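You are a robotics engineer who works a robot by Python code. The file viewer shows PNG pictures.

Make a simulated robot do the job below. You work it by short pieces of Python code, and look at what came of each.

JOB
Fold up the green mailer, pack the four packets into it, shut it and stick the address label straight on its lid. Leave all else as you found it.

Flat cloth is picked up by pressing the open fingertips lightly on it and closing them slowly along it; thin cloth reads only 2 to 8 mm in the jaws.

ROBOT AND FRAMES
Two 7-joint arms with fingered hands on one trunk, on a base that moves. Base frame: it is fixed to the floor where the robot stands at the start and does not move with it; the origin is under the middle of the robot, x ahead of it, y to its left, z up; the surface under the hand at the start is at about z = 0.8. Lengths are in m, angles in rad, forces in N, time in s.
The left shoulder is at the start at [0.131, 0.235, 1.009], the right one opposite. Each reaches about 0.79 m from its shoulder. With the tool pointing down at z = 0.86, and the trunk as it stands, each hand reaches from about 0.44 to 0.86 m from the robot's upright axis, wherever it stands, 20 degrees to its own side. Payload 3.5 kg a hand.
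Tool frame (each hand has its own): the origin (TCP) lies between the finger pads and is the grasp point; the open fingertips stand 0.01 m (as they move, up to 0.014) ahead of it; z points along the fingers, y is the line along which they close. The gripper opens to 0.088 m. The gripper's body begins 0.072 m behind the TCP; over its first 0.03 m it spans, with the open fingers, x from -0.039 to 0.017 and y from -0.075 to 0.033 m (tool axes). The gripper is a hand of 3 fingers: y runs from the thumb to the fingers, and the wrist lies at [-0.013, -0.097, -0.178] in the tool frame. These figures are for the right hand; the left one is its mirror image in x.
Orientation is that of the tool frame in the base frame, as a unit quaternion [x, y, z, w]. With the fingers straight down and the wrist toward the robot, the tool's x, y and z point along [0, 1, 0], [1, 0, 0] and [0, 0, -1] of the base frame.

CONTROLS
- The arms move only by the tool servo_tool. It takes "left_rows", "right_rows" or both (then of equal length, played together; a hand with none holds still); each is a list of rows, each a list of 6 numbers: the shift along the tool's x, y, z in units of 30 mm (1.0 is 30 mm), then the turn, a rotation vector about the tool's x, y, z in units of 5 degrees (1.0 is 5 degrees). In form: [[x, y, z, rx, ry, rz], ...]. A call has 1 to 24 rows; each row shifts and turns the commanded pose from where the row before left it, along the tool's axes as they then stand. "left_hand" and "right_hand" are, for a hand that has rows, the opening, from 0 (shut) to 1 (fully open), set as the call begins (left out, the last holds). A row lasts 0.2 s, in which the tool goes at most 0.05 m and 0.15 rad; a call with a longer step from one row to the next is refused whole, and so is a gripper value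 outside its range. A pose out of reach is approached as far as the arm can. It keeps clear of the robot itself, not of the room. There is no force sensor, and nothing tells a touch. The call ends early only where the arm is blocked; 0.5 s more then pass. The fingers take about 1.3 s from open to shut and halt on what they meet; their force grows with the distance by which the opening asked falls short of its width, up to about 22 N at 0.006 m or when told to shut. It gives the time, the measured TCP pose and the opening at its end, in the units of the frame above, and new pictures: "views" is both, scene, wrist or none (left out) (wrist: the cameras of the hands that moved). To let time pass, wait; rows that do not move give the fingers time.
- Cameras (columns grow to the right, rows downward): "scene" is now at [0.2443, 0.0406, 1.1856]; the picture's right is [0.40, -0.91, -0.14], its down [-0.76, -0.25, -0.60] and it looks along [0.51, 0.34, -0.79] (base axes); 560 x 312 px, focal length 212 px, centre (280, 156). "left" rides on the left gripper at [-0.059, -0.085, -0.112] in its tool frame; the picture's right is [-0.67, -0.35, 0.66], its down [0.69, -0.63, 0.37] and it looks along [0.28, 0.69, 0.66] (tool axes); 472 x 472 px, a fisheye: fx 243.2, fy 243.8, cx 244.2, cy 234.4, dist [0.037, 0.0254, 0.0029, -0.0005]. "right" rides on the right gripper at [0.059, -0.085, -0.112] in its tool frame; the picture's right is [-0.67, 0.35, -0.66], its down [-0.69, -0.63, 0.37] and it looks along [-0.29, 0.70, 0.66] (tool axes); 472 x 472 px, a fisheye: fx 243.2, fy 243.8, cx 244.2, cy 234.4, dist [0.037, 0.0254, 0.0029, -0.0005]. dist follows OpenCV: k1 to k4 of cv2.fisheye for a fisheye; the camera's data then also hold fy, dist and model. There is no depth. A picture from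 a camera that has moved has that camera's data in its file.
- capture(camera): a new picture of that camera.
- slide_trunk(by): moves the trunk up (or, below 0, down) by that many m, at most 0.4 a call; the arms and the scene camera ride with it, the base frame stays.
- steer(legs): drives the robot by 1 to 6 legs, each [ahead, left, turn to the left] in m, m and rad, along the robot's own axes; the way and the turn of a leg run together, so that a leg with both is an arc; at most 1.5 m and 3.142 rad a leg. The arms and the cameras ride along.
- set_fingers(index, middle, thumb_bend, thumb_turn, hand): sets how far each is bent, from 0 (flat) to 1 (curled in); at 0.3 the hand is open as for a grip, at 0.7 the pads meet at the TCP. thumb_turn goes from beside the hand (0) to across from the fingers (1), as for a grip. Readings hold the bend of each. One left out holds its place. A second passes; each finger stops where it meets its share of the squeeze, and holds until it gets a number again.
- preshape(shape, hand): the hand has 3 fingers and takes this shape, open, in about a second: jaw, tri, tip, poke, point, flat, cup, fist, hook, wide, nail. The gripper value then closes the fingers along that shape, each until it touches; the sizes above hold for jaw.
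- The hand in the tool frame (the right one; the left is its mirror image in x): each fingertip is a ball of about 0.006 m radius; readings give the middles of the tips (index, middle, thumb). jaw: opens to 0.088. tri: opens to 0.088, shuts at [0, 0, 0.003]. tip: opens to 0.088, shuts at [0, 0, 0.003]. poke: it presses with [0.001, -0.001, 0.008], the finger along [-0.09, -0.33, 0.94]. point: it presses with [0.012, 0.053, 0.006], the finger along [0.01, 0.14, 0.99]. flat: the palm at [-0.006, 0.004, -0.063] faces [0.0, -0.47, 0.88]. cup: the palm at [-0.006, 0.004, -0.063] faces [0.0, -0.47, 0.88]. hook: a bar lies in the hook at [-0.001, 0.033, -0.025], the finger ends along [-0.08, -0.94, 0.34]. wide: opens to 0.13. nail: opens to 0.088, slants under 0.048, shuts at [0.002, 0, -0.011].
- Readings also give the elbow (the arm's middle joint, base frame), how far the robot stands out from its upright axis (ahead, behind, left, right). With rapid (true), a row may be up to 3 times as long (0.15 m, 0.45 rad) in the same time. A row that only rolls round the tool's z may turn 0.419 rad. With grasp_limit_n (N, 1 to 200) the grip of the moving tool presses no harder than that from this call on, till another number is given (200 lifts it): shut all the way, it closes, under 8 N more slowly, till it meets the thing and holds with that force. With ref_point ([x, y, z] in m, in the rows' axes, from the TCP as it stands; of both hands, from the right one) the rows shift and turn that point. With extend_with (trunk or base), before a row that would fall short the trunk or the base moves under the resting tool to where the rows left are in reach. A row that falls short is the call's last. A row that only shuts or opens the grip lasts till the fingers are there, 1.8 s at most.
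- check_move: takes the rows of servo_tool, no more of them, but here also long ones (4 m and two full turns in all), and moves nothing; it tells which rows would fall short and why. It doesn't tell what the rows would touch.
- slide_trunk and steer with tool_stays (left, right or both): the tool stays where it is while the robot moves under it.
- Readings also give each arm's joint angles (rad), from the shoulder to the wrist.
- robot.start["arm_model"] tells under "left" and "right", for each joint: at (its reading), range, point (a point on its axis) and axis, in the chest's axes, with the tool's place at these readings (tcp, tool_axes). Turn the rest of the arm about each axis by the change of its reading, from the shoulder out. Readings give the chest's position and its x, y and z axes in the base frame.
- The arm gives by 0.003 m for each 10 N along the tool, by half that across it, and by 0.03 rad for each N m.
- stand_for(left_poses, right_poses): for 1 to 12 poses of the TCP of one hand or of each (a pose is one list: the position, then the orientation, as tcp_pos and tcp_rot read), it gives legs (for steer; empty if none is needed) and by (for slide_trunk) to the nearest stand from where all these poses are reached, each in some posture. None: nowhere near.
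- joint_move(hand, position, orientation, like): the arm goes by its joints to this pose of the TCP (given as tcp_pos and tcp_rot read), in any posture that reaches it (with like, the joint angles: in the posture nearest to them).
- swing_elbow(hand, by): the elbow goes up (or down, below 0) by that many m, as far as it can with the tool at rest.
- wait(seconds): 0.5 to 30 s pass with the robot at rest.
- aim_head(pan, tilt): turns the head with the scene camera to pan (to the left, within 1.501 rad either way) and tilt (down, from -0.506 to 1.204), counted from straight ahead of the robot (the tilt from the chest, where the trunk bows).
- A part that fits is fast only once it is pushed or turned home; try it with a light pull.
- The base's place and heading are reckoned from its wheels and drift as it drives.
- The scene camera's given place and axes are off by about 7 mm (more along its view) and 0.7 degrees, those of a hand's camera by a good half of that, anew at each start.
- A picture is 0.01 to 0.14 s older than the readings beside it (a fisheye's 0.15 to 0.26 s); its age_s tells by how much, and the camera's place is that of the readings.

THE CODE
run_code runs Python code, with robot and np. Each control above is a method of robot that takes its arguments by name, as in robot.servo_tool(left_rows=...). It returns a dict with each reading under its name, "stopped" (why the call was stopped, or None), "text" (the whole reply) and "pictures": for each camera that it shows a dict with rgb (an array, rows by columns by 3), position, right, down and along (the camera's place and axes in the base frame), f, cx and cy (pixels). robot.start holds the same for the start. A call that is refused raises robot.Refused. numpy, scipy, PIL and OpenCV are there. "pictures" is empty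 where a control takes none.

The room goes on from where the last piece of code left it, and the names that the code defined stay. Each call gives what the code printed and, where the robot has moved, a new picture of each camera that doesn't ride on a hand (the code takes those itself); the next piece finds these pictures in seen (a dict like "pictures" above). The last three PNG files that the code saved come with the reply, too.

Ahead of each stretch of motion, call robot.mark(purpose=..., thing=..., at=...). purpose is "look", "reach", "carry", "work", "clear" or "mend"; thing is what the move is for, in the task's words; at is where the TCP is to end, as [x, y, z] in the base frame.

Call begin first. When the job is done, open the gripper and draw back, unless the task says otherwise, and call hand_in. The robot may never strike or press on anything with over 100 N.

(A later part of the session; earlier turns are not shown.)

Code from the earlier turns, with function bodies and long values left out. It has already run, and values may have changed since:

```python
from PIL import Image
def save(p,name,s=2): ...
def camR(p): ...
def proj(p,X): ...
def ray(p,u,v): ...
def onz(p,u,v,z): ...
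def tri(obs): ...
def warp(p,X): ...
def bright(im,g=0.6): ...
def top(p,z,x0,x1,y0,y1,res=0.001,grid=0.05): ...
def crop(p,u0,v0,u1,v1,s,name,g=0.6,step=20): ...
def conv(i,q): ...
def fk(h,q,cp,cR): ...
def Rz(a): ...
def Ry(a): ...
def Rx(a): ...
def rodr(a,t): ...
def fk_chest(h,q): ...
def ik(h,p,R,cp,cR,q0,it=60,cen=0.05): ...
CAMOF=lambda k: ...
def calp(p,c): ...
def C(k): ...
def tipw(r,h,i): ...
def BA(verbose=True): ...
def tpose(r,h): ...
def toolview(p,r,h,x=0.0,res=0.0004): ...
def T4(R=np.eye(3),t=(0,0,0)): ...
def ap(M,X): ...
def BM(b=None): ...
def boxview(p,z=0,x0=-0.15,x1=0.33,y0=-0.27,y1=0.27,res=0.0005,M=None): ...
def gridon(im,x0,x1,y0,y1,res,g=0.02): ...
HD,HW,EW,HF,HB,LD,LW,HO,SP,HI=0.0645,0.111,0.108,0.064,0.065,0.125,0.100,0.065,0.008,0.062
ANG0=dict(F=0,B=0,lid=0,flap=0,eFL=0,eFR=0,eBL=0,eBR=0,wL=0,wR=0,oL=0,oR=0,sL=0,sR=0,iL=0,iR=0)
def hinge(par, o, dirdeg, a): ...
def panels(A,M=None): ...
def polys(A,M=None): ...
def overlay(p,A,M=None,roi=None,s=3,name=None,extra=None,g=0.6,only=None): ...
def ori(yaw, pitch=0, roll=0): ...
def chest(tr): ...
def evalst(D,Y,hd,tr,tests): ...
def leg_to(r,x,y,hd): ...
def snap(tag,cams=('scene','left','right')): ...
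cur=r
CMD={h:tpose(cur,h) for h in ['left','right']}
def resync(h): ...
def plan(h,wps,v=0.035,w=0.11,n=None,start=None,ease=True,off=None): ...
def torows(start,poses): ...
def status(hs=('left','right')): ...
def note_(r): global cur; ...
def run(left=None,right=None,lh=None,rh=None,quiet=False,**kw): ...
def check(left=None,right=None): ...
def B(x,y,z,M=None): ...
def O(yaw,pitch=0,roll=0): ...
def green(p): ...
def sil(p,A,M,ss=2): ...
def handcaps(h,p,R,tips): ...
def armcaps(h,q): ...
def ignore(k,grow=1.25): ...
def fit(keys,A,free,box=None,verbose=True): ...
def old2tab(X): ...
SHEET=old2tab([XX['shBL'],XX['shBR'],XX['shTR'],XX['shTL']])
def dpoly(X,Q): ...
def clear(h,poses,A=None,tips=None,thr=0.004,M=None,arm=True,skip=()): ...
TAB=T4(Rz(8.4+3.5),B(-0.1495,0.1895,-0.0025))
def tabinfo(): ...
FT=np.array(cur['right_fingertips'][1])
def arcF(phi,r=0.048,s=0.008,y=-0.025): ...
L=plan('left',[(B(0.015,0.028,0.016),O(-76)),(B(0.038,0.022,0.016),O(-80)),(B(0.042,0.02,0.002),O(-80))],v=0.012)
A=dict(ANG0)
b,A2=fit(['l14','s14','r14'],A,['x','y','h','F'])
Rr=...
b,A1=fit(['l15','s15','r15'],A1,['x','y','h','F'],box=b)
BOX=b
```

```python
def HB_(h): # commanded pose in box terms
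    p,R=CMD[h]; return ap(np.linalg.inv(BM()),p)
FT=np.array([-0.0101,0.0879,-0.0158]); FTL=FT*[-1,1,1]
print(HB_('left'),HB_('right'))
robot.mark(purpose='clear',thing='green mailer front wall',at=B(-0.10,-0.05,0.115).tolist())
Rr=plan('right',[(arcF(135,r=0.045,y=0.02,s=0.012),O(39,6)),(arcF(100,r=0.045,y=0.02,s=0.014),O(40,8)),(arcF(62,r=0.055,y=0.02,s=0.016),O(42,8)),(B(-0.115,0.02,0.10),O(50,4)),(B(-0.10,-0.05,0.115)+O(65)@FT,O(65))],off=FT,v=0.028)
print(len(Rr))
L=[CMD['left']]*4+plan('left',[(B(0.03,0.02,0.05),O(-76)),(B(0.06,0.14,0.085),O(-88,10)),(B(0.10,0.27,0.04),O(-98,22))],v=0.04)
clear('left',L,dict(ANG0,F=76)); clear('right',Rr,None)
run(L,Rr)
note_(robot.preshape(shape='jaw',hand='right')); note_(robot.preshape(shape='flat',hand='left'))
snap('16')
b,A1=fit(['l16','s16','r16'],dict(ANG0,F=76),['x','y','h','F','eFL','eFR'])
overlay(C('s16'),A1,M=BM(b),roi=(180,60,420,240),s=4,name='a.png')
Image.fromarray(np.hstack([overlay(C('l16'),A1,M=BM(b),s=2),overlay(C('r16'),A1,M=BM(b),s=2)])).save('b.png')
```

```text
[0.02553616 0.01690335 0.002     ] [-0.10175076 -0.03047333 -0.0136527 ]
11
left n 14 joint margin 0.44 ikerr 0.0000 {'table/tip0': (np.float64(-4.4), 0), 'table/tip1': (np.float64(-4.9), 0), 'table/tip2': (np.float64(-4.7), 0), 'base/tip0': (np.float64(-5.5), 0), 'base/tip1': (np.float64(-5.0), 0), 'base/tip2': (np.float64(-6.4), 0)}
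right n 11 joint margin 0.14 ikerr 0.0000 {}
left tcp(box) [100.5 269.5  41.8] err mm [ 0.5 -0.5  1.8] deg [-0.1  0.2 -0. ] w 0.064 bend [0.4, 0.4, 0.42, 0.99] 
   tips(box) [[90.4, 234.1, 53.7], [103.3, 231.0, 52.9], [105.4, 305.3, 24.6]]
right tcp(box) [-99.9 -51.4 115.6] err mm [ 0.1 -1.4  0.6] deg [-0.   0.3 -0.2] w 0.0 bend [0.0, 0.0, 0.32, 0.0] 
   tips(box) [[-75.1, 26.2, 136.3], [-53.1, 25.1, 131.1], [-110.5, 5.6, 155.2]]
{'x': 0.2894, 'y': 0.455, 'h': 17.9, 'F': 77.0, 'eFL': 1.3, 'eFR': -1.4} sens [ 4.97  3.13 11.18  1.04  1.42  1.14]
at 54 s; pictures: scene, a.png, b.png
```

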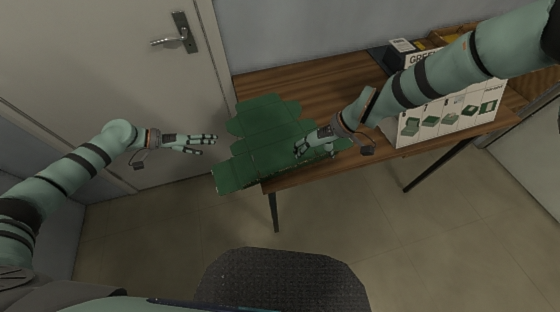

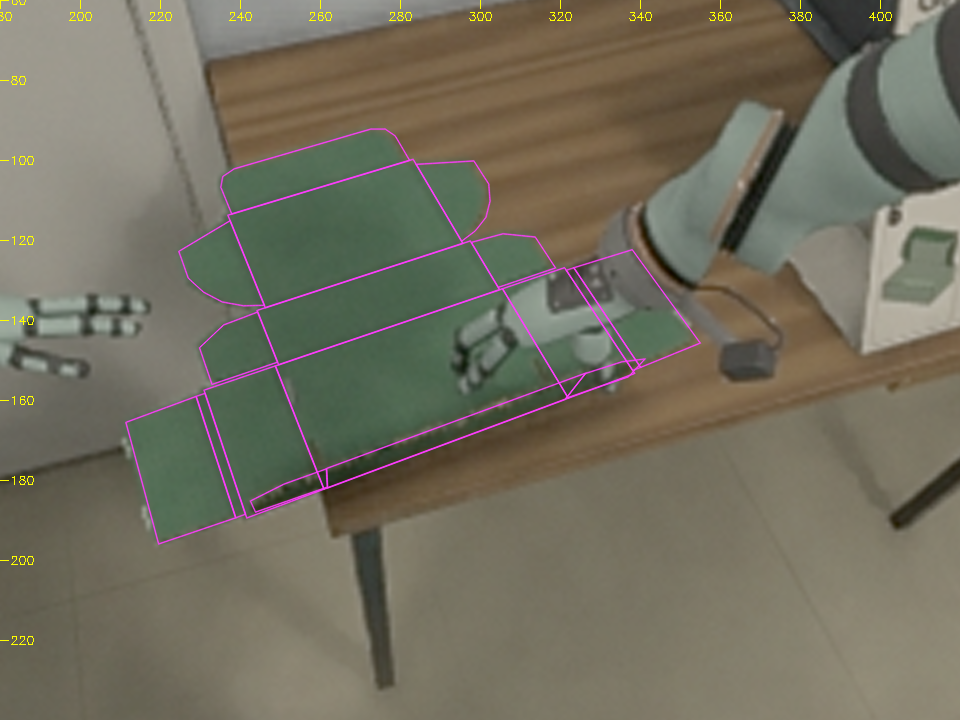

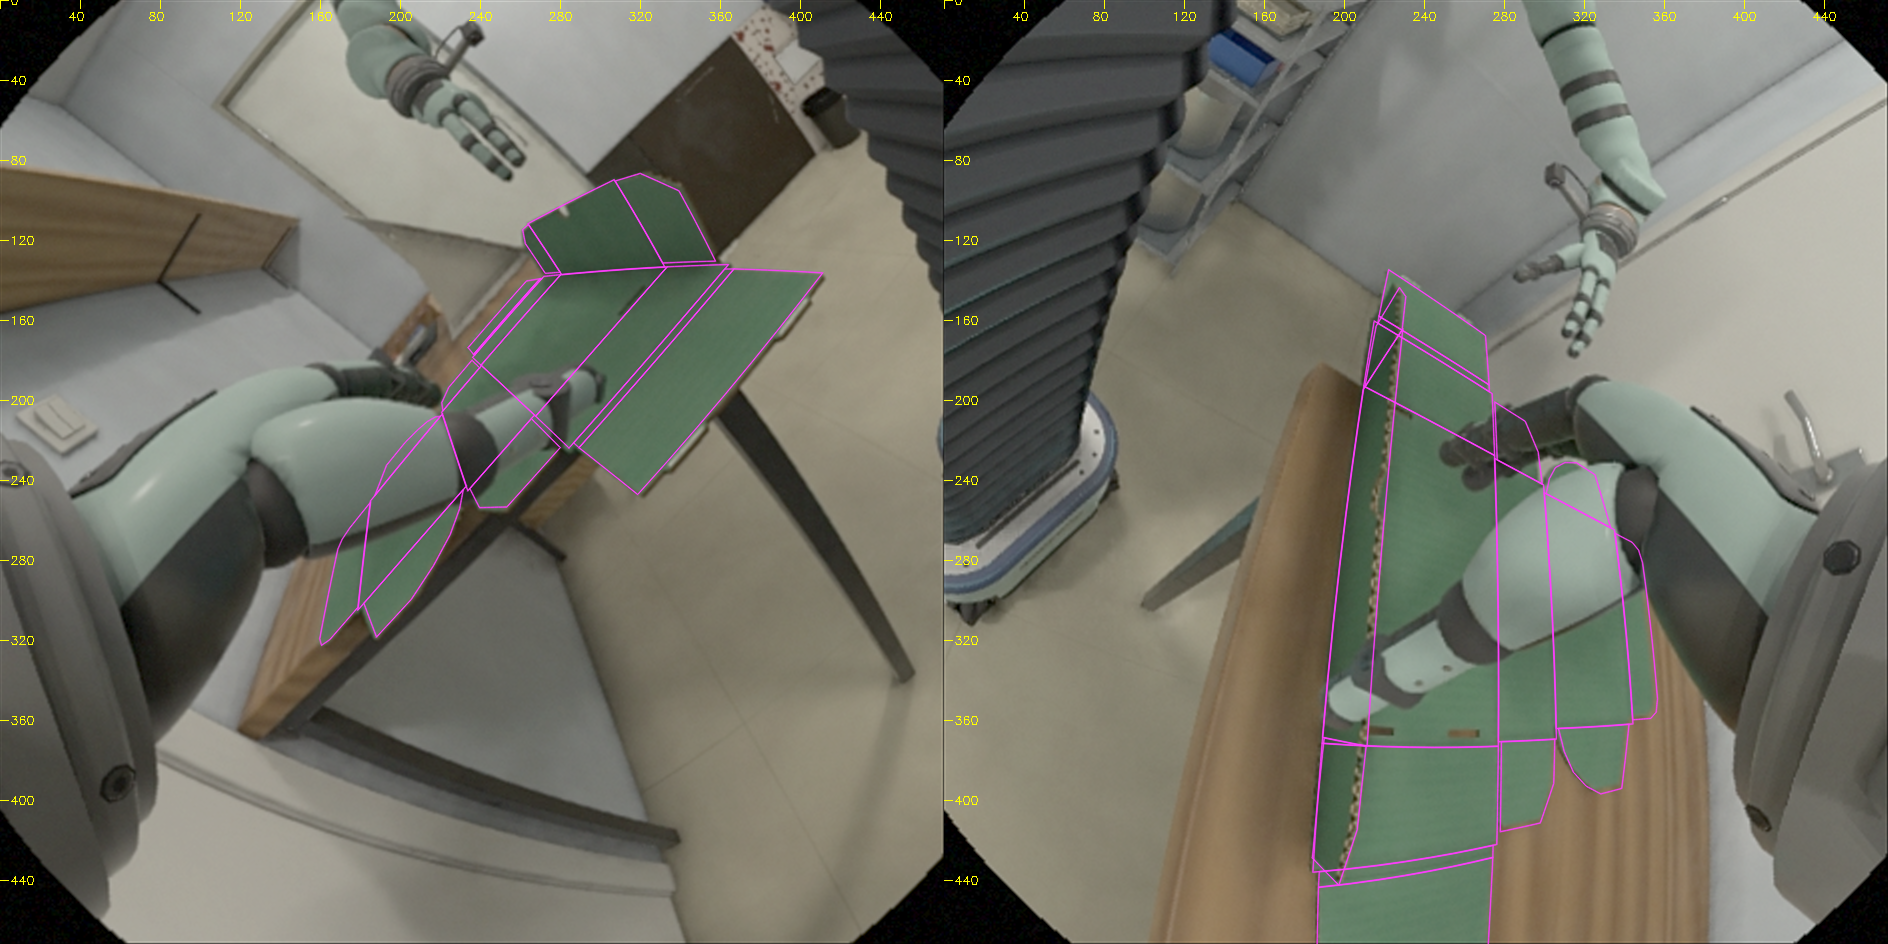

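```python
BOX.update(x=0.2894,y=0.455,h=17.9); ANG=dict(ANG0,F=77); tabinfo(); print()
print(cur['right_joint angles'],cur['left_joint angles'],cur['left_fingertips'])
FLATL=[[-0.0106,0.0807,-0.0208],[0.0101,0.0879,-0.0158],[-0.034,0.047,-0.0396]]; IL=np.array(FLATL[0])
def arcB(phi,r=0.047,s=0.008,y=0.1):
    a=np.radians(phi); return B(HD+r*np.cos(a)+s*np.sin(a),y,-0.001+r*np.sin(a)-s*np.cos(a))
Rr=plan('right',[(B(-0.035,-0.005,0.10),O(78,0,-4)),(B(-0.03,0.01,0.03),O(80,0,-6)),(B(-0.03,0.01,0.012),O(80,0,-6))],v=0.025)
L=plan('left',[(B(0.125,0.2,-0.022),O(-98,25)),(B(0.113,0.113,-0.026),O(-100,25))],off=IL,n=len(Rr))
clear('right',Rr,ANG); clear('left',L,ANG,tips=FLATL); check(L,Rr)
KB=[(0,0.113,-100,25),(15,0.108,-108,26),(30,0.098,-116,24),(60,0.08,-127,16),(90,0.065,-130,8),(115,0.06,-128,0),(135,0.06,-125,-6),(150,0.06,-122,-10)]
for a,y,yw,pt in KB:
    R=O(yw,pt); p=arcB(a,y=y)-R@IL
    print(a,end=' '); clear('left',[(p,R)]*3,dict(ANG,B=a,lid=min(0,108-a)),tips=FLATL,thr=0.002)
```

```text
FL [32. -3.]; FR [  55. -224.]; ftopL [-31. -13.]; ftopR [  -8. -228.]; lidL0 [227.   6.]; lidL1 [346.  19.]; wing [300.  71.]; rflap [  74. -357.]; rout [  63. -289.]; c [ 108. -107.]; 
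[1.93, 0.611, -2.403, 1.689, 0.339, 0.421, 0.993] [0.396, 1.012, -0.552, 1.274, 2.552, -1.182, -1.281] [[-0.0093, 0.0776, -0.0176], [0.0083, 0.086, -0.0143], [-0.0402, 0.044, -0.038]]
right n 9 joint margin 0.20 ikerr 0.0000 {'base/tip0': (np.float64(3.9), 8), 'base/tip1': (np.float64(3.0), 8), 'base/tip2': (np.float64(4.0), 8)}
left n 9 joint margin 0.02 ikerr 0.0373 {'eBL/f0': (np.float64(-7.1), 8), 'eBL/tip0': (np.float64(-5.3), 8)}
left left hand would fall short: row 4, 5, 6 (row 4: the arm is stretched; short by 0.01 m and 0.0 rad; the last pose is in reach with the trunk moved by -0.1 m; with extend_with the robot looks for a place from which the rows are in reach)
left fingertips at the last pose, as now bent (base frame): [[0.364, 0.598, 0.772], [0.383, 0.591, 0.772], [0.328, 0.633, 0.777]]
right every row is in reach
right fingertips at the last pose, as now bent (base frame): [[0.247, 0.504, 0.811], [0.261, 0.507, 0.811], [0.265, 0.406, 0.812]]
0 left n 3 joint margin 0.04 ikerr 0.0214 {'eBL/tip0': (np.float64(-4.4), 0), 'eBL/tip2': (np.float64(-0.6), 0)}
15 left n 3 joint margin 0.04 ikerr 0.0458 {'table/tip1': (np.float64(-1.6), 0), 'B/tip0': (np.float64(1.0), 0), 'eBL/tip0': (np.float64(-6.0), 0), 'eBL/tip2': (np.float64(-2.6), 0)}
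30 left n 3 joint margin 0.04 ikerr 0.0595 {'B/tip0': (np.float64(-3.8), 0), 'eBL/tip0': (np.float64(-6.1), 0), 'eBL/tip2': (np.float64(-3.0), 0), 'wL/f0': (np.float64(1.7), 0)}
60 left n 3 joint margin 0.04 ikerr 0.0542 {'B/tip0': (np.float64(1.5), 0), 'lid/f0': (np.float64(-1.0), 0), 'lid/tip0': (np.float64(0.8), 0), 'eBL/tip2': (np.float64(0.7), 0), 'wL/f0': (np.float64(-1.0), 0), 'wL/tip0': (np.float64(0.8), 0)}
90 left n 3 joint margin 0.04 ikerr 0.0216 {'B/tip0': (np.float64(1.8), 0)}
115 left n 3 joint margin 0.63 ikerr 0.0000 {'B/tip0': (np.float64(1.4), 0)}
135 left n 3 joint margin 0.75 ikerr 0.0000 {'B/tip0': (np.float64(1.1), 0)}
150 left n 3 joint margin 0.85 ikerr 0.0000 {'B/tip0': (np.float64(0.9), 0)}
at 54 s; pictures: scene
```

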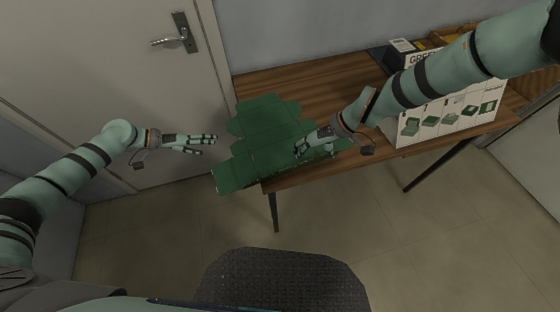

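```python
def handcaps(h,p,R,tips):
    sx=1 if h=='right' else -1; m=np.array([sx,1,1.]); tips=np.array(tips)*m
    c=[((-0.013,-0.097,-0.178),(-0.011,-0.06,-0.128),0.037,'wrist'),((0.059,-0.085,-0.112),(0.02,-0.09,-0.14),0.018,'cam')]
    for i,(x,ll) in enumerate([(0.008,0.0348),(-0.011,0.0387)]):
        k=np.array([x,0.027,-0.063]); c.append(((x,-0.045,-0.098),k,0.011,'palm'))
        d=tips[i]-k; L=np.linalg.norm(d); hgt=np.sqrt(max(ll**2-(L/2)**2,0))*0.7; nrm=np.array([0,d[2],-d[1]])/L
        mid=k+d/2+nrm*hgt; c+=[(k,mid,0.008,'f%d'%i),(mid,tips[i],0.0062,'tip%d'%i)]
    tb=np.array([0.006,-0.022,-0.072]); d=tips[2]-tb; L=np.linalg.norm(d); hgt=np.sqrt(max(0.0395**2-(L/2)**2,0))*0.6; mid=tb+d/2-np.array([0,d[2],-d[1]])/L*hgt
    c+=[(tb,tb+(mid-tb)*0.7,0.015,'tbase'),(tb,mid,0.009,'tbase'),(mid,tips[2],0.0068,'tip2')]
    return [(p+R@(np.array(a)*m),p+R@(np.array(b)*m),r_,n) for a,b,r_,n in c]
def whatif(dx,dy,dh,items):
    x,y,hd=cur['robot x, y, heading']; Rb=Rz(np.degrees(hd)); c0=np.array([x,y,0]); cp_=np.array(cur['chest position']); cR_=np.array(cur['chest axes']).T
    cp2=c0+Rb@[dx,dy,0]+Rz(dh)@(cp_-c0); cR2=Rz(dh)@cR_; s=''
    for h,p,R in items:
        q,e,m,pp=ik(h,p,R,cp2,cR2,cur[h+'_joint angles'],it=30,cen=0.02)
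        X=np.concatenate([np.linspace(pp[i],pp[i+1],8) for i in range(2,6)]); d=dpoly(X,ap(TAB,SHEET)).min()-0.055
        s+=' %s'%('%.2f'%m if e<0.002 else 'X%.3f'%e)+('(sh%.2f)'%d if d<0.12 else '')
    print((dx,dy,dh),s)
KB=[(0,0.113,-96,24),(15,0.108,-102,24),(30,0.098,-110,22),(60,0.08,-122,14),(90,0.065,-128,6),(115,0.06,-128,0),(135,0.06,-125,-6),(150,0.06,-122,-10)]
items=[('left',arcB(a,y=y)-O(yw,pt)@IL,O(yw,pt)) for a,y,yw,pt in KB]+[('left',B(0,0.18,-0.03)-O(-90,22)@IL,O(-90,22)),('left',B(0,0.11,0.05),O(-90,0)),('left',B(-0.07,0.09,0.035),O(0,0)),('right',B(-0.03,0.01,0.01),O(80,0,-6)),('right',B(0,-0.04,0.01),O(60,0,0))]
for d in [(0,0,0),(0.05,0,0),(0.07,0,0),(0.05,0.04,0),(0.07,0.03,5),(0.06,0.05,-5)]: whatif(*d,items)
```

```text
(0, 0, 0)  0.16 X0.018 X0.033 X0.032 X0.011 0.67 0.81 0.89 0.71 0.75 0.12 0.37 0.36
(0.05, 0, 0)  0.65 0.62 0.58 0.62 0.66 0.74 0.85 0.95 0.71 0.56 0.17 0.33 0.30
(0.07, 0, 0)  0.65 0.62 0.60 0.61 0.66 0.75 0.88 0.99 0.71 0.48 0.23 0.32 0.30
(0.05, 0.04, 0)  0.70 0.66 0.64 0.65 0.70 0.78 0.90 1.00 0.80 0.57 0.18 0.32 0.31
(0.07, 0.03, 5)  0.70 0.67 0.65 0.66 0.70 0.78 0.90 1.00 0.80 0.57 0.20 0.32 0.31
(0.06, 0.05, -5)  0.70 0.66 0.63 0.64 0.70 0.80 0.94 0.94 0.81 0.47 0.22 0.33 0.31
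at 54 s; pictures: none, as the robot has not moved
```

```python
robot.mark(purpose='reach',thing='green mailer back wall',at=(B(0.113,0.113,-0.026)-O(-96,24)@IL).tolist())
note_(robot.steer(legs=[[0.06,0.02,0.0]])); resync('left'); resync('right')
snap('17')
b,A1=fit(['l17','s17','r17'],ANG,['x','y','h']); 
TAB=BM(b)@np.linalg.inv(BM())@TAB; BOX=b
Rr=plan('right',[(B(-0.032,0.0,0.06),O(78,0,-5)),(B(-0.03,0.01,0.025),O(80,0,-5)),(B(-0.03,0.01,0.001),O(80,0,-5))],v=0.02)
L=plan('left',[(B(0.125,0.205,-0.02),O(-96,24)),(B(0.113,0.113,-0.026),O(-96,24))],off=IL,n=len(Rr))
clear('right',Rr,ANG,skip=['table','base']); clear('left',L,ANG,tips=FLATL); check(L,Rr)
```

```text
{'x': 0.292, 'y': 0.4554, 'h': 17.9} sens [ 5.58  3.36 12.42]
right n 9 joint margin 0.20 ikerr 0.0000 {}
left n 9 joint margin 0.39 ikerr 0.0000 {}
left every row is in reach
left fingertips at the last pose, as now bent (base frame): [[0.363, 0.599, 0.774], [0.382, 0.593, 0.778], [0.331, 0.63, 0.782]]
right every row is in reach
right fingertips at the last pose, as now bent (base frame): [[0.247, 0.503, 0.802], [0.261, 0.506, 0.803], [0.266, 0.405, 0.804]]
at 55 s; pictures: scene
```

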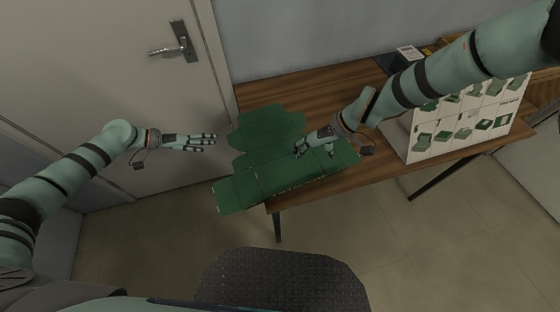

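```python
run(L,Rr,rh=0.85)
print(cur['left_fingertips'])
robot.mark(purpose='work',thing='green mailer back wall',at=(arcB(115,y=0.06)-O(-128,0)@IL).tolist())
L=plan('left',[(arcB(a,y=y),O(yw,pt)) for a,y,yw,pt in KB[:6]],off=IL,v=0.013,w=0.07)
clear('left',L,None,tips=FLATL,thr=0.003)
run(L); snap('18')
b,A1=fit(['l18','s18','r18'],dict(ANG,B=115),['x','y','h','B','lid'])
overlay(C('s18'),A1,M=BM(b),roi=(180,60,420,240),s=4,name='a.png')
Image.fromarray(np.hstack([overlay(C('l18'),A1,M=BM(b),s=2),overlay(C('r18'),A1,M=BM(b),s=2)])).save('b.png')
```

```text
left tcp(box) [126.8 177.1 -74.2] err mm [-3.5  0.3  3.6] deg [ 0.4 -0.1 -0.2] w 0.0001 bend [0.01, 0.0, 0.32, 0.0] 
   tips(box) [[111.1, 114.2, -27.0], [128.1, 101.9, -22.5], [89.7, 151.9, -18.5]]
right tcp(box) [-32.1  11.7   8.5] err mm [-2.1  1.7  7.5] deg [ 0.6 -0.2  0.1] w 0.0746 bend [0.37, 0.37, 0.36, 0.98] 
   tips(box) [[-29.4, 54.9, 4.6], [-15.5, 53.0, 6.6], [-38.6, -32.0, 4.9]]
[[-0.0088, 0.0778, -0.0176], [0.0094, 0.0891, -0.0176], [-0.0342, 0.0489, -0.0395]]
left n 15 joint margin 0.61 ikerr 0.0000 {'table/tip1': (np.float64(-0.6), 3)}
left tcp(box) [107.3 117.   26.4] err mm [-2.7 -0.   2.2] deg [-0.5  0.   0.6] w 0.0805 bend [0.0, 0.0, 0.33, 0.0] 
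   tips(box) [[51.9, 57.3, 46.6], [60.1, 40.6, 42.8], [51.3, 101.0, 66.5]]
{'x': 0.2906, 'y': 0.4498, 'h': 16.8, 'B': 112.0, 'lid': -5.3} sens [10.25  4.83 17.95  8.58  5.48]
at 61 s; pictures: scene, a.png, b.png
```

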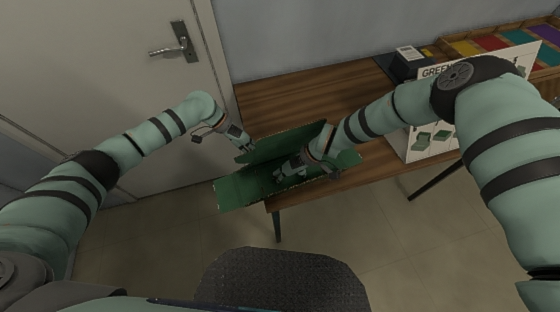

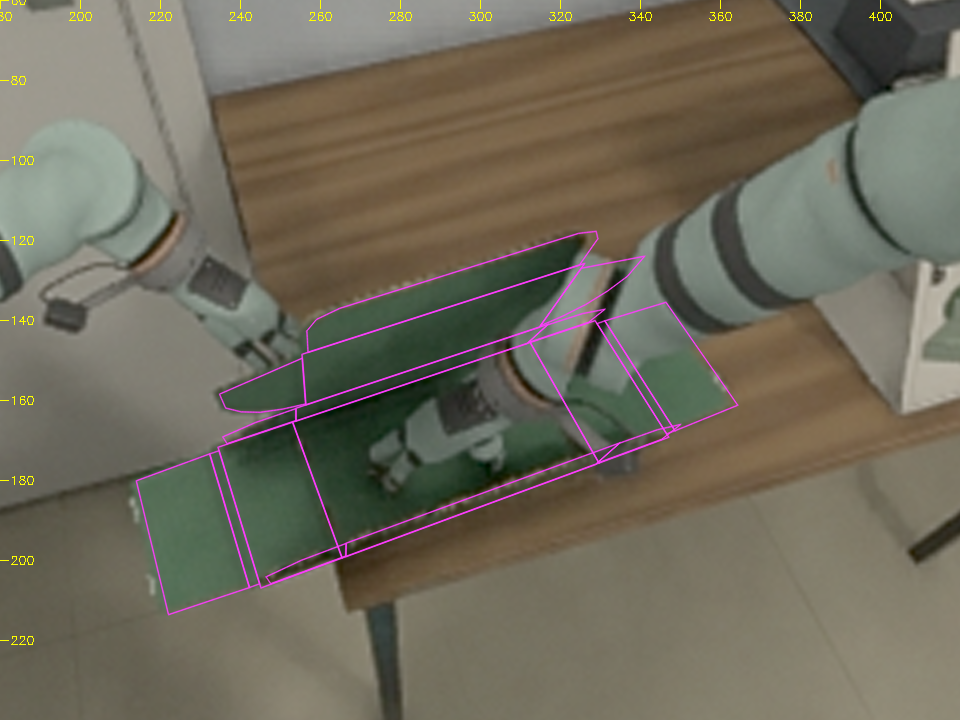

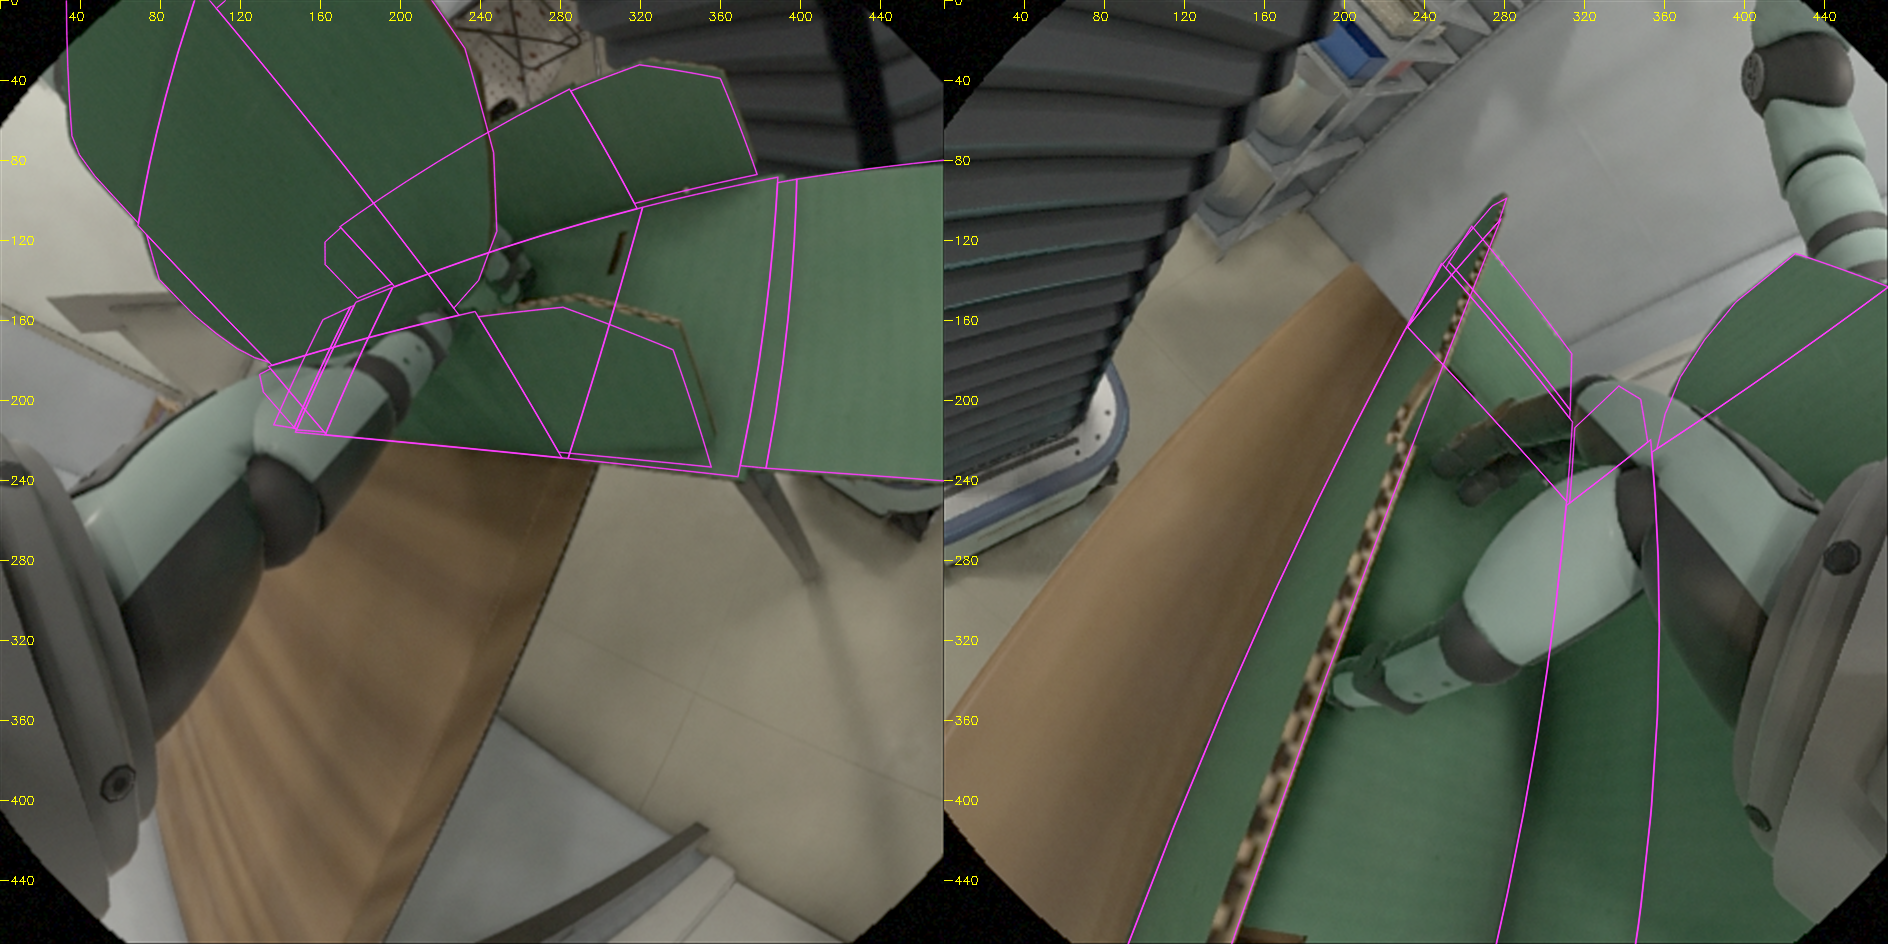

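```python
BOX=b
robot.mark(purpose='work',thing='green mailer back wall',at=(arcB(150,y=0.06)-O(-122,-10)@IL).tolist())
run(plan('left',[(arcB(125,y=0.06),O(-126,-3)),(arcB(137,y=0.06),O(-124,-6))],off=IL,v=0.009,w=0.07)); snap('19')
b,A1=fit(['l19','s19','r19'],dict(ANG,B=135,lid=-33,eBL=5),['x','y','h','B','lid']); status(['right'])
Image.fromarray(np.hstack([overlay(C('l19'),A1,M=BM(b),s=2),overlay(C('r19'),A1,M=BM(b),s=2)])).save('b.png')
```

```text
left tcp(box) [ 89.6 123.7  27.9] err mm [-0.9  1.3  3.2] deg [-0.5  0.3  0.9] w 0.0 bend [0.0, 0.0, 0.7, 0.0] 
   tips(box) [[37.0, 59.9, 41.4], [47.6, 42.9, 35.0], [33.2, 99.9, 62.8]]
{'x': 0.2909, 'y': 0.4503, 'h': 16.8, 'B': 130.7, 'lid': -31.2} sens [11.1   4.97 19.51 10.43  7.47]
right tcp(box) [-30.6  15.2   9.2] err mm [-3.4  0.8  8.2] deg [ 0.7 -0.2  0. ] w 0.0733 bend [0.37, 0.37, 0.36, 0.98] 
   tips(box) [[-28.8, 56.9, 5.8], [-15.1, 55.0, 7.2], [-37.5, -29.1, 6.5]]
at 63 s; pictures: scene, b.png
```

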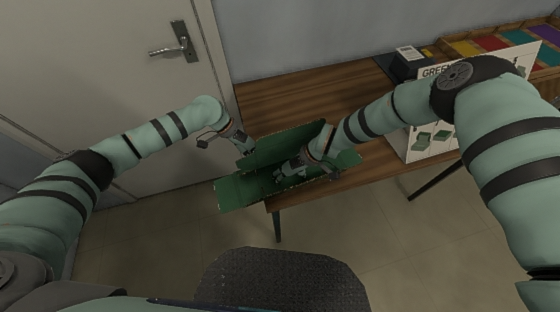

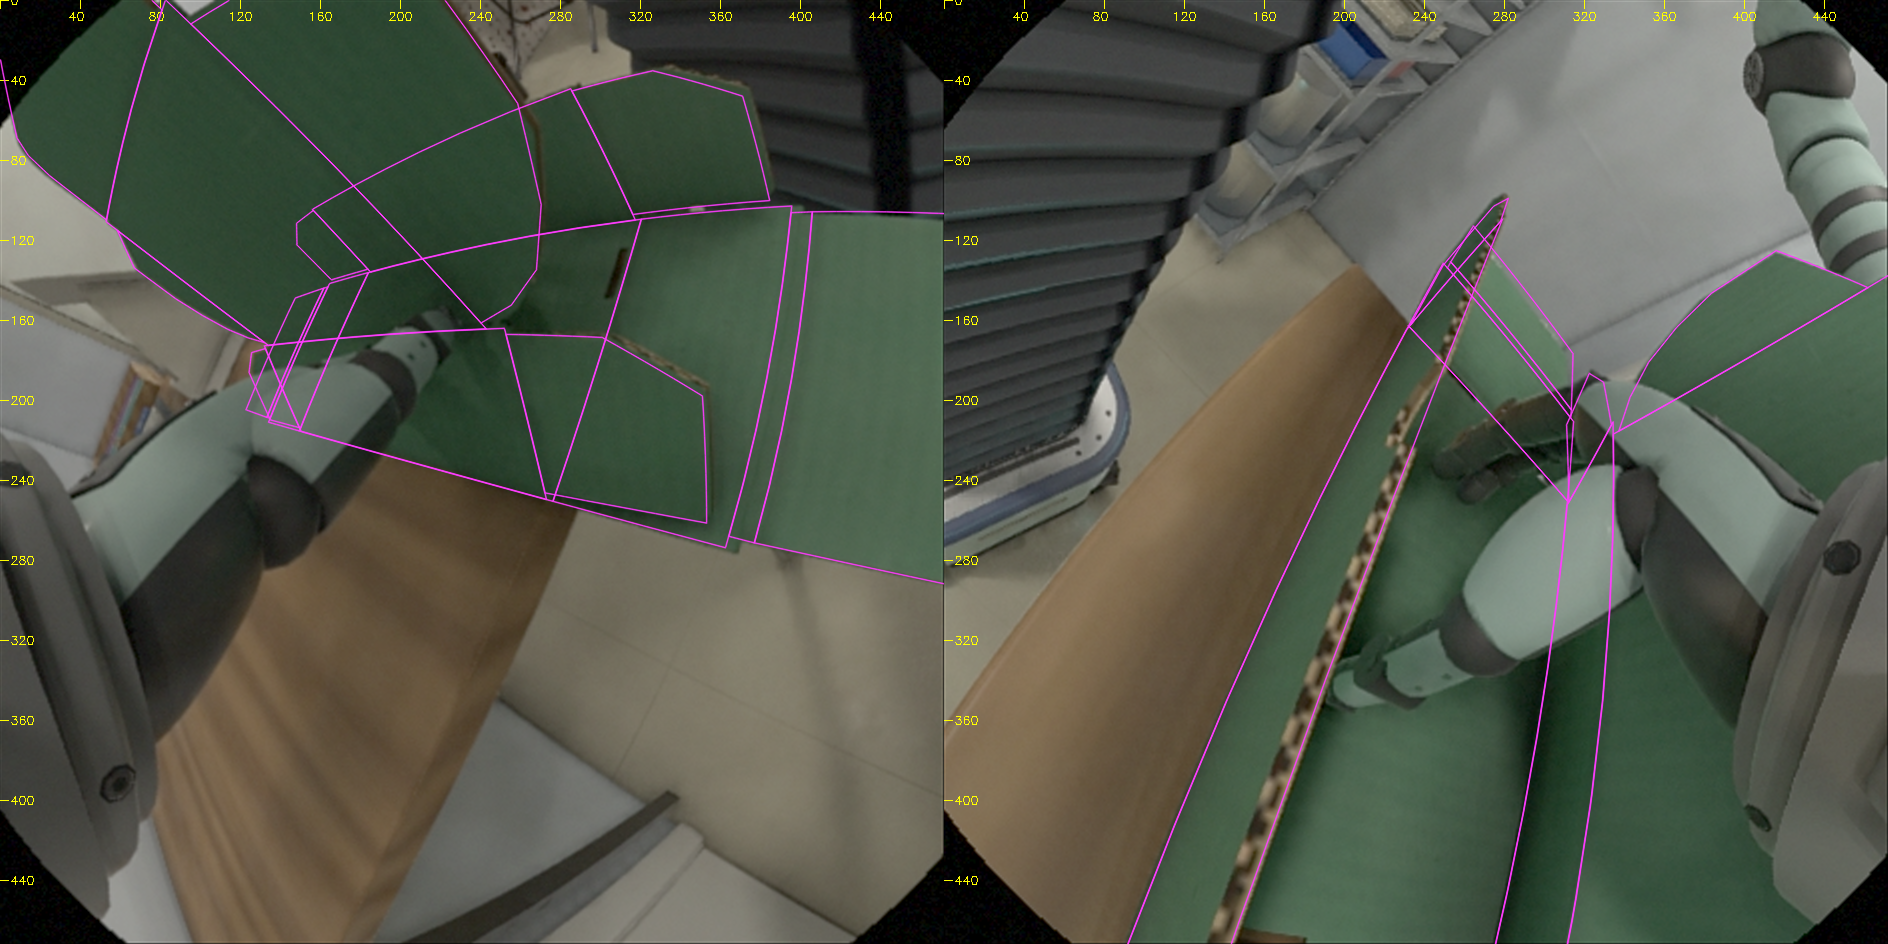

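```python
BOX=b
run(plan('left',[(arcB(148,y=0.06),O(-124,-8)),(arcB(160,r=0.046,y=0.06),O(-124,-10))],off=IL,v=0.007,w=0.07)); snap('20')
b,A1=fit(['l20','s20','r20'],dict(ANG,B=146,lid=-52,eBL=0),['x','y','h','B','lid','eBL']); status(['right'])
Image.fromarray(np.hstack([overlay(C('l20'),A1,M=BM(b),s=2),overlay(C('r20'),A1,M=BM(b),s=2)])).save('b.png')
```

```text
left tcp(box) [ 80.8 125.   22.5] err mm [1.5 2.  6.7] deg [-2.2  1.4  1.8] w 0.0 bend [0.0, 0.0, 0.7, 0.0] 
   tips(box) [[28.4, 55.7, 36.2], [40.0, 43.4, 26.5], [24.2, 99.3, 55.7]]
{'x': 0.2906, 'y': 0.4505, 'h': 16.9, 'B': 140.3, 'lid': -45.0, 'eBL': 2.0} sens [11.17  5.08 20.22  9.58  7.08  0.  ]
right tcp(box) [-31.2  15.    9.2] err mm [-3.5  1.1  8.2] deg [ 0.8 -0.1  0.1] w 0.0733 bend [0.38, 0.38, 0.35, 0.98] 
   tips(box) [[-29.5, 56.8, 5.9], [-15.8, 54.9, 7.3], [-37.8, -30.3, 6.6]]
at 64 s; pictures: scene, b.png
```

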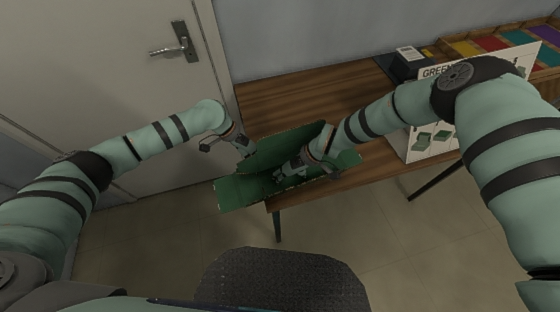

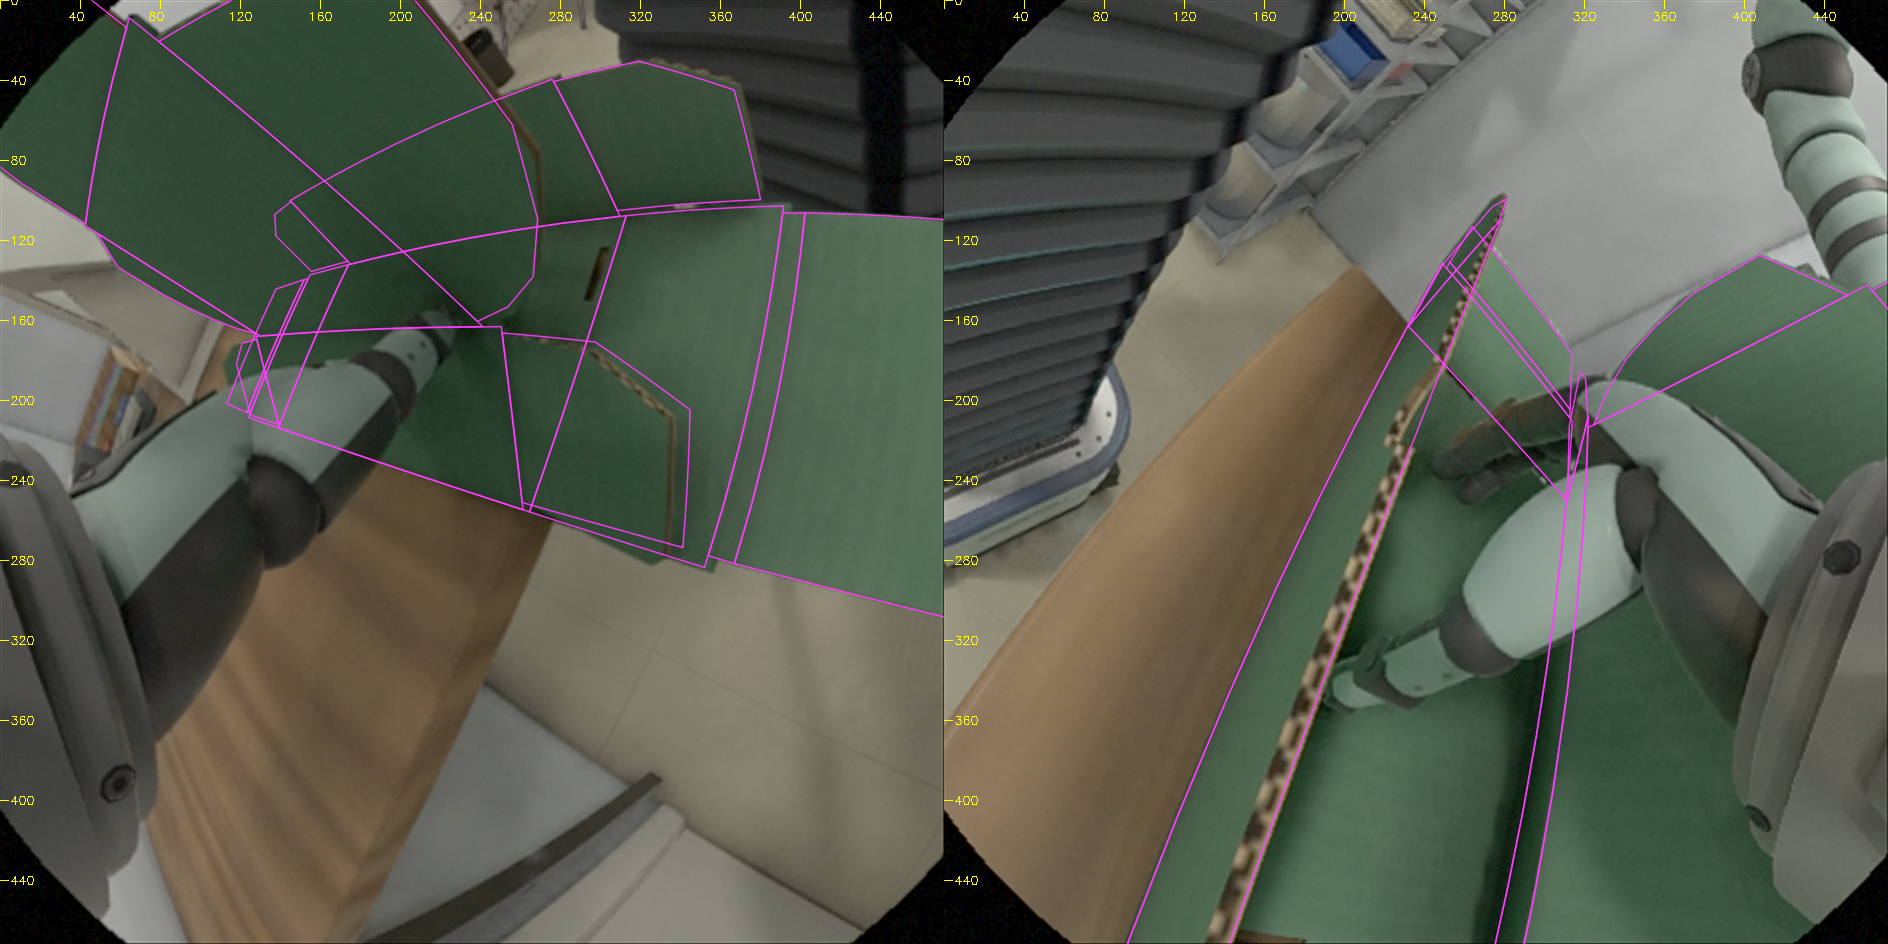

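```python
BOX=b
robot.mark(purpose='reach',thing='green mailer back left ear',at=(B(0.105,0.158,0.02)-O(-110,20)@IL).tolist())
L=plan('left',[(arcB(130,y=0.065,s=0.01),O(-124,-5)),(arcB(100,r=0.042,y=0.075,s=0.012),O(-122,6)),(arcB(70,r=0.036,y=0.095,s=0.018),O(-116,17)),(B(0.105,0.158,0.02),O(-110,20))],off=IL,v=0.02,w=0.09)
clear('left',L[-4:],dict(ANG,B=70,lid=-22),tips=FLATL)
run(L); snap('21')
b,A1=fit(['l21','s21','r21'],dict(ANG,B=70,lid=-22,eBL=0),['x','y','h','B','lid','eBL','eBR','wL'])
overlay(C('s21'),A1,M=BM(b),roi=(180,60,420,240),s=4,name='a.png')
Image.fromarray(np.hstack([overlay(C('l21'),A1,M=BM(b),s=2),overlay(C('r21'),A1,M=BM(b),s=2)])).save('b.png')
```

```text
left n 4 joint margin 0.52 ikerr 0.0000 {}
left tcp(box) [135.3 220.5 -24.2] err mm [-3.2  1.5  2.9] deg [-0.3 -0.2  0.1] w 0.0806 bend [0.0, 0.0, 0.32, 0.0] 
   tips(box) [[101.9, 159.3, 23.4], [116.7, 143.6, 21.4], [91.8, 204.3, 29.8]]
{'x': 0.2899, 'y': 0.4508, 'h': 17.0, 'B': 64.3, 'lid': -19.8, 'eBL': -0.7, 'eBR': 1.7, 'wL': -1.8} sens [ 8.83  3.68 13.35  9.    6.27  1.47  0.    2.99]
at 67 s; pictures: scene, a.png, b.png
```

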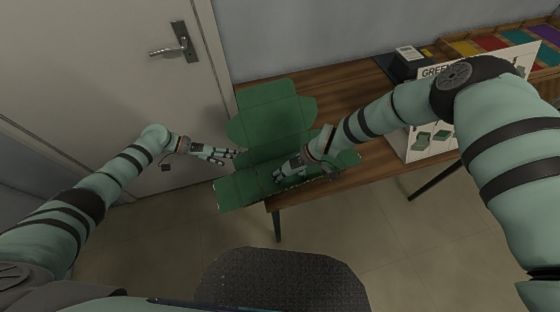

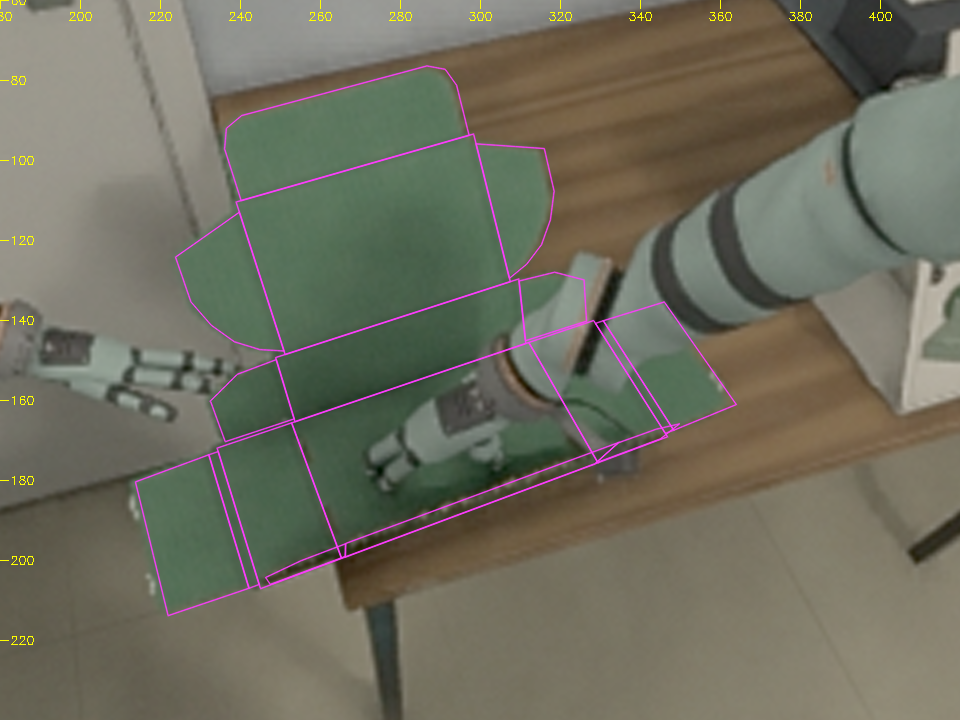

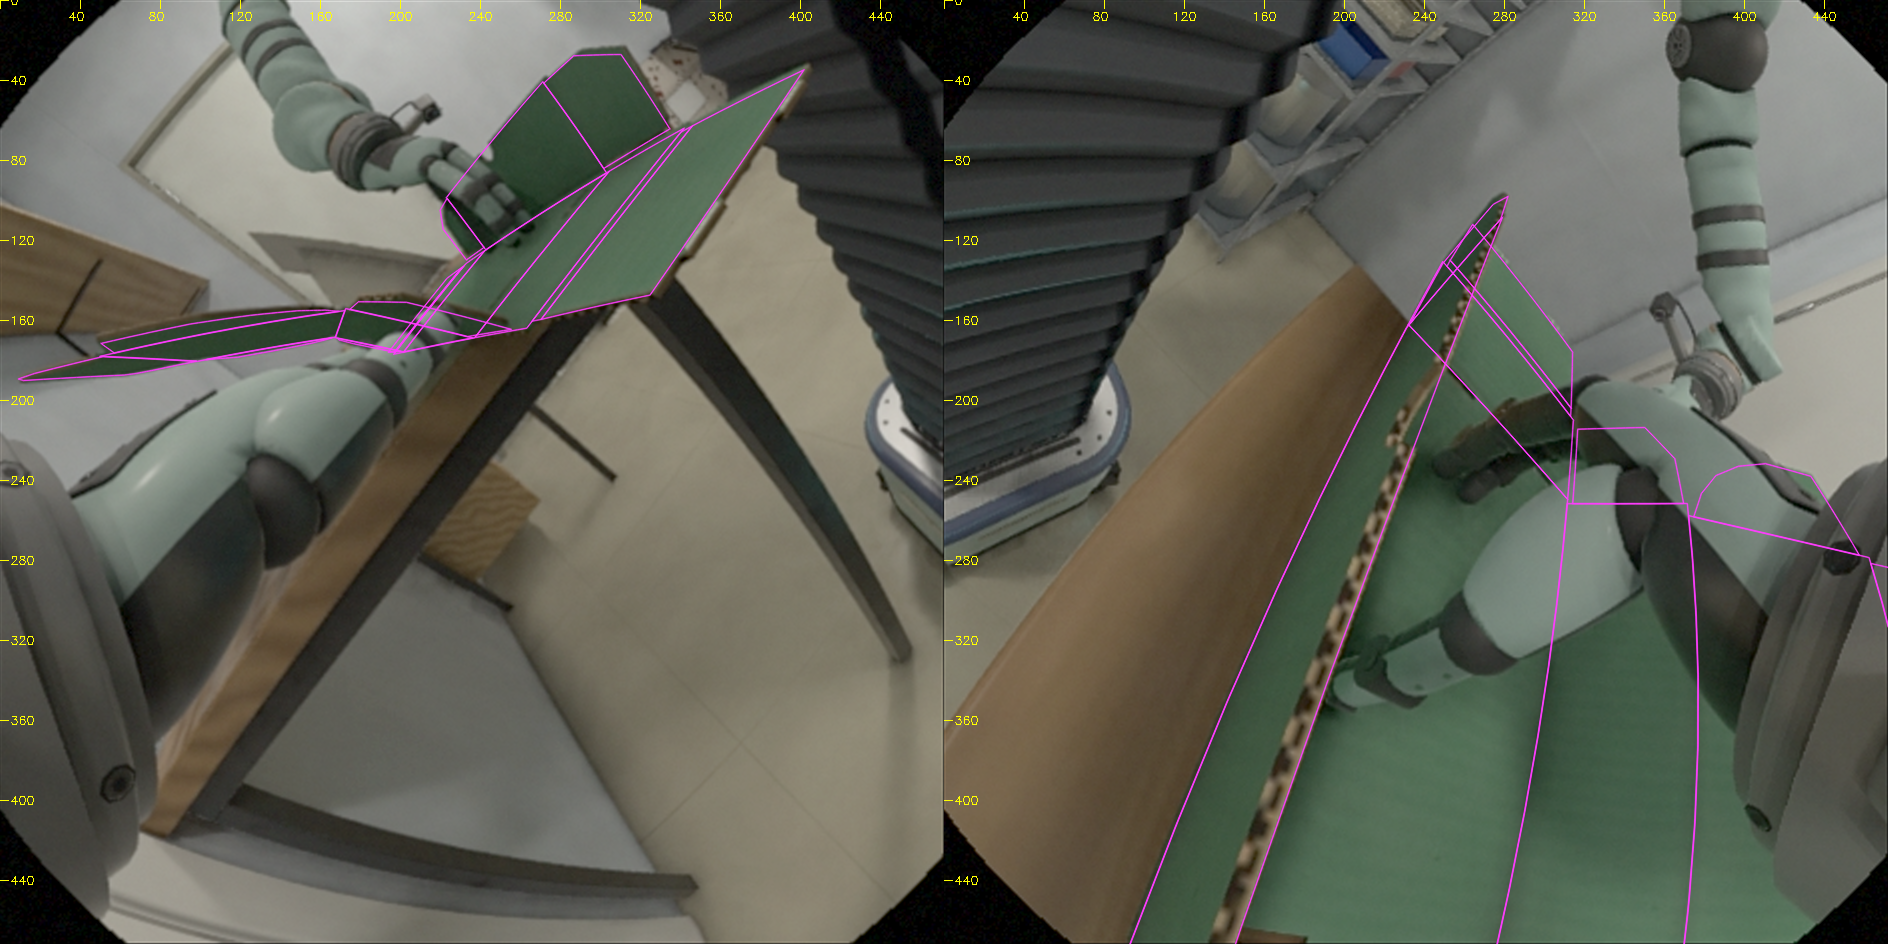

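```python
BOX=b; ANG.update(B=64,lid=-20)
def touch(name,A,R,tips,a,b,gap=0.0078,which=(0,1),side=-1):
    """TCP so that the leading fingertip touches the panel's outer face at (a along, b across)"""
    F=panels(A,BM())[0][name]; n=F[:3,2]; T=[R@np.array(tips[i]) for i in which]
    i=int(np.argmax([-side*t@n for t in T])); return ap(F,(a,b,side*gap))-T[i],which[i]
KE=[(0,66,-110,20,.046),(25,70,-110,20,.046),(55,70,-108,18,.046),(85,66,-102,16,.045),(110,62,-92,14,.044),(135,57,-82,12,.045),(155,54,-76,12,.046)]
W=[]
for e,Bw,yw,pt,a in KE:
    A=dict(ANG,B=Bw,eBL=e); R=O(yw,pt); p,i=touch('eBL',A,R,FLATL,a,-0.024); W.append((p,R))
    print(e,i,[(ap(np.linalg.inv(BM()),p+R@np.array(t))*1000).round().tolist() for t in FLATL],end=' '); clear('left',[(p,R)]*2,A,tips=FLATL,thr=0.003)
```

```text
0 0 [[81.0, 154.0, 19.0], [98.0, 139.0, 17.0], [72.0, 198.0, 25.0]] left n 2 joint margin 0.54 ikerr 0.0000 {'eBL/tip0': (np.float64(1.6), 0)}
25 0 [[61.0, 153.0, 27.0], [78.0, 138.0, 25.0], [52.0, 197.0, 33.0]] left n 2 joint margin 0.57 ikerr 0.0000 {'eBL/tip0': (np.float64(1.6), 0)}
55 1 [[24.0, 155.0, 36.0], [42.0, 141.0, 34.0], [14.0, 198.0, 44.0]] left n 2 joint margin 0.68 ikerr 0.0000 {'eBL/tip1': (np.float64(1.6), 0)}
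85 1 [[15.0, 132.0, 43.0], [34.0, 120.0, 40.0], [0.0, 174.0, 51.0]] left n 2 joint margin 0.86 ikerr 0.0000 {'eBL/tip1': (np.float64(1.6), 0)}
110 1 [[17.0, 109.0, 45.0], [37.0, 100.0, 42.0], [-6.0, 147.0, 55.0]] left n 2 joint margin 0.71 ikerr 0.0000 {'eBL/tip1': (np.float64(1.6), 0)}
135 1 [[25.0, 87.0, 44.0], [46.0, 82.0, 40.0], [-4.0, 120.0, 55.0]] left n 2 joint margin 0.62 ikerr 0.0000 {'eBL/tip1': (np.float64(1.6), 0)}
155 1 [[35.0, 72.0, 38.0], [57.0, 70.0, 35.0], [3.0, 103.0, 50.0]] left n 2 joint margin 0.63 ikerr 0.0000 {'eBL/tip1': (np.float64(1.6), 0)}
at 67 s; pictures: none, as the robot has not moved
```

```python
robot.mark(purpose='work',thing='green mailer back left ear',at=W[-1][0].tolist())
run(plan('left',W,v=0.016,w=0.08)); snap('22')
b,A1=fit(['l22','s22','r22'],dict(ANG,B=56,eBL=150),['x','y','h','B','eBL'])
overlay(C('s22'),A1,M=BM(b),roi=(200,100,340,220),s=7,name='a.png')
Image.fromarray(np.hstack([overlay(C('l22'),A1,M=BM(b),s=2),overlay(C('r22'),A1,M=BM(b),s=2)])).save('b.png')
```

```text
left tcp(box) [ 22.5 147.9   3.6] err mm [-4.8  0.5  2.3] deg [-0.1  0.1 -0.2] w 0.0806 bend [0.0, 0.0, 0.7, 0.0] 
   tips(box) [[30.4, 72.7, 41.2], [50.8, 69.3, 36.8], [-1.3, 103.0, 53.1]]
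{'x': 0.2892, 'y': 0.4544, 'h': 16.5, 'B': 55.9, 'eBL': 150.0} sens [13.33  7.6  25.31  6.18  0.  ]
at 71 s; pictures: scene, a.png, b.png
```

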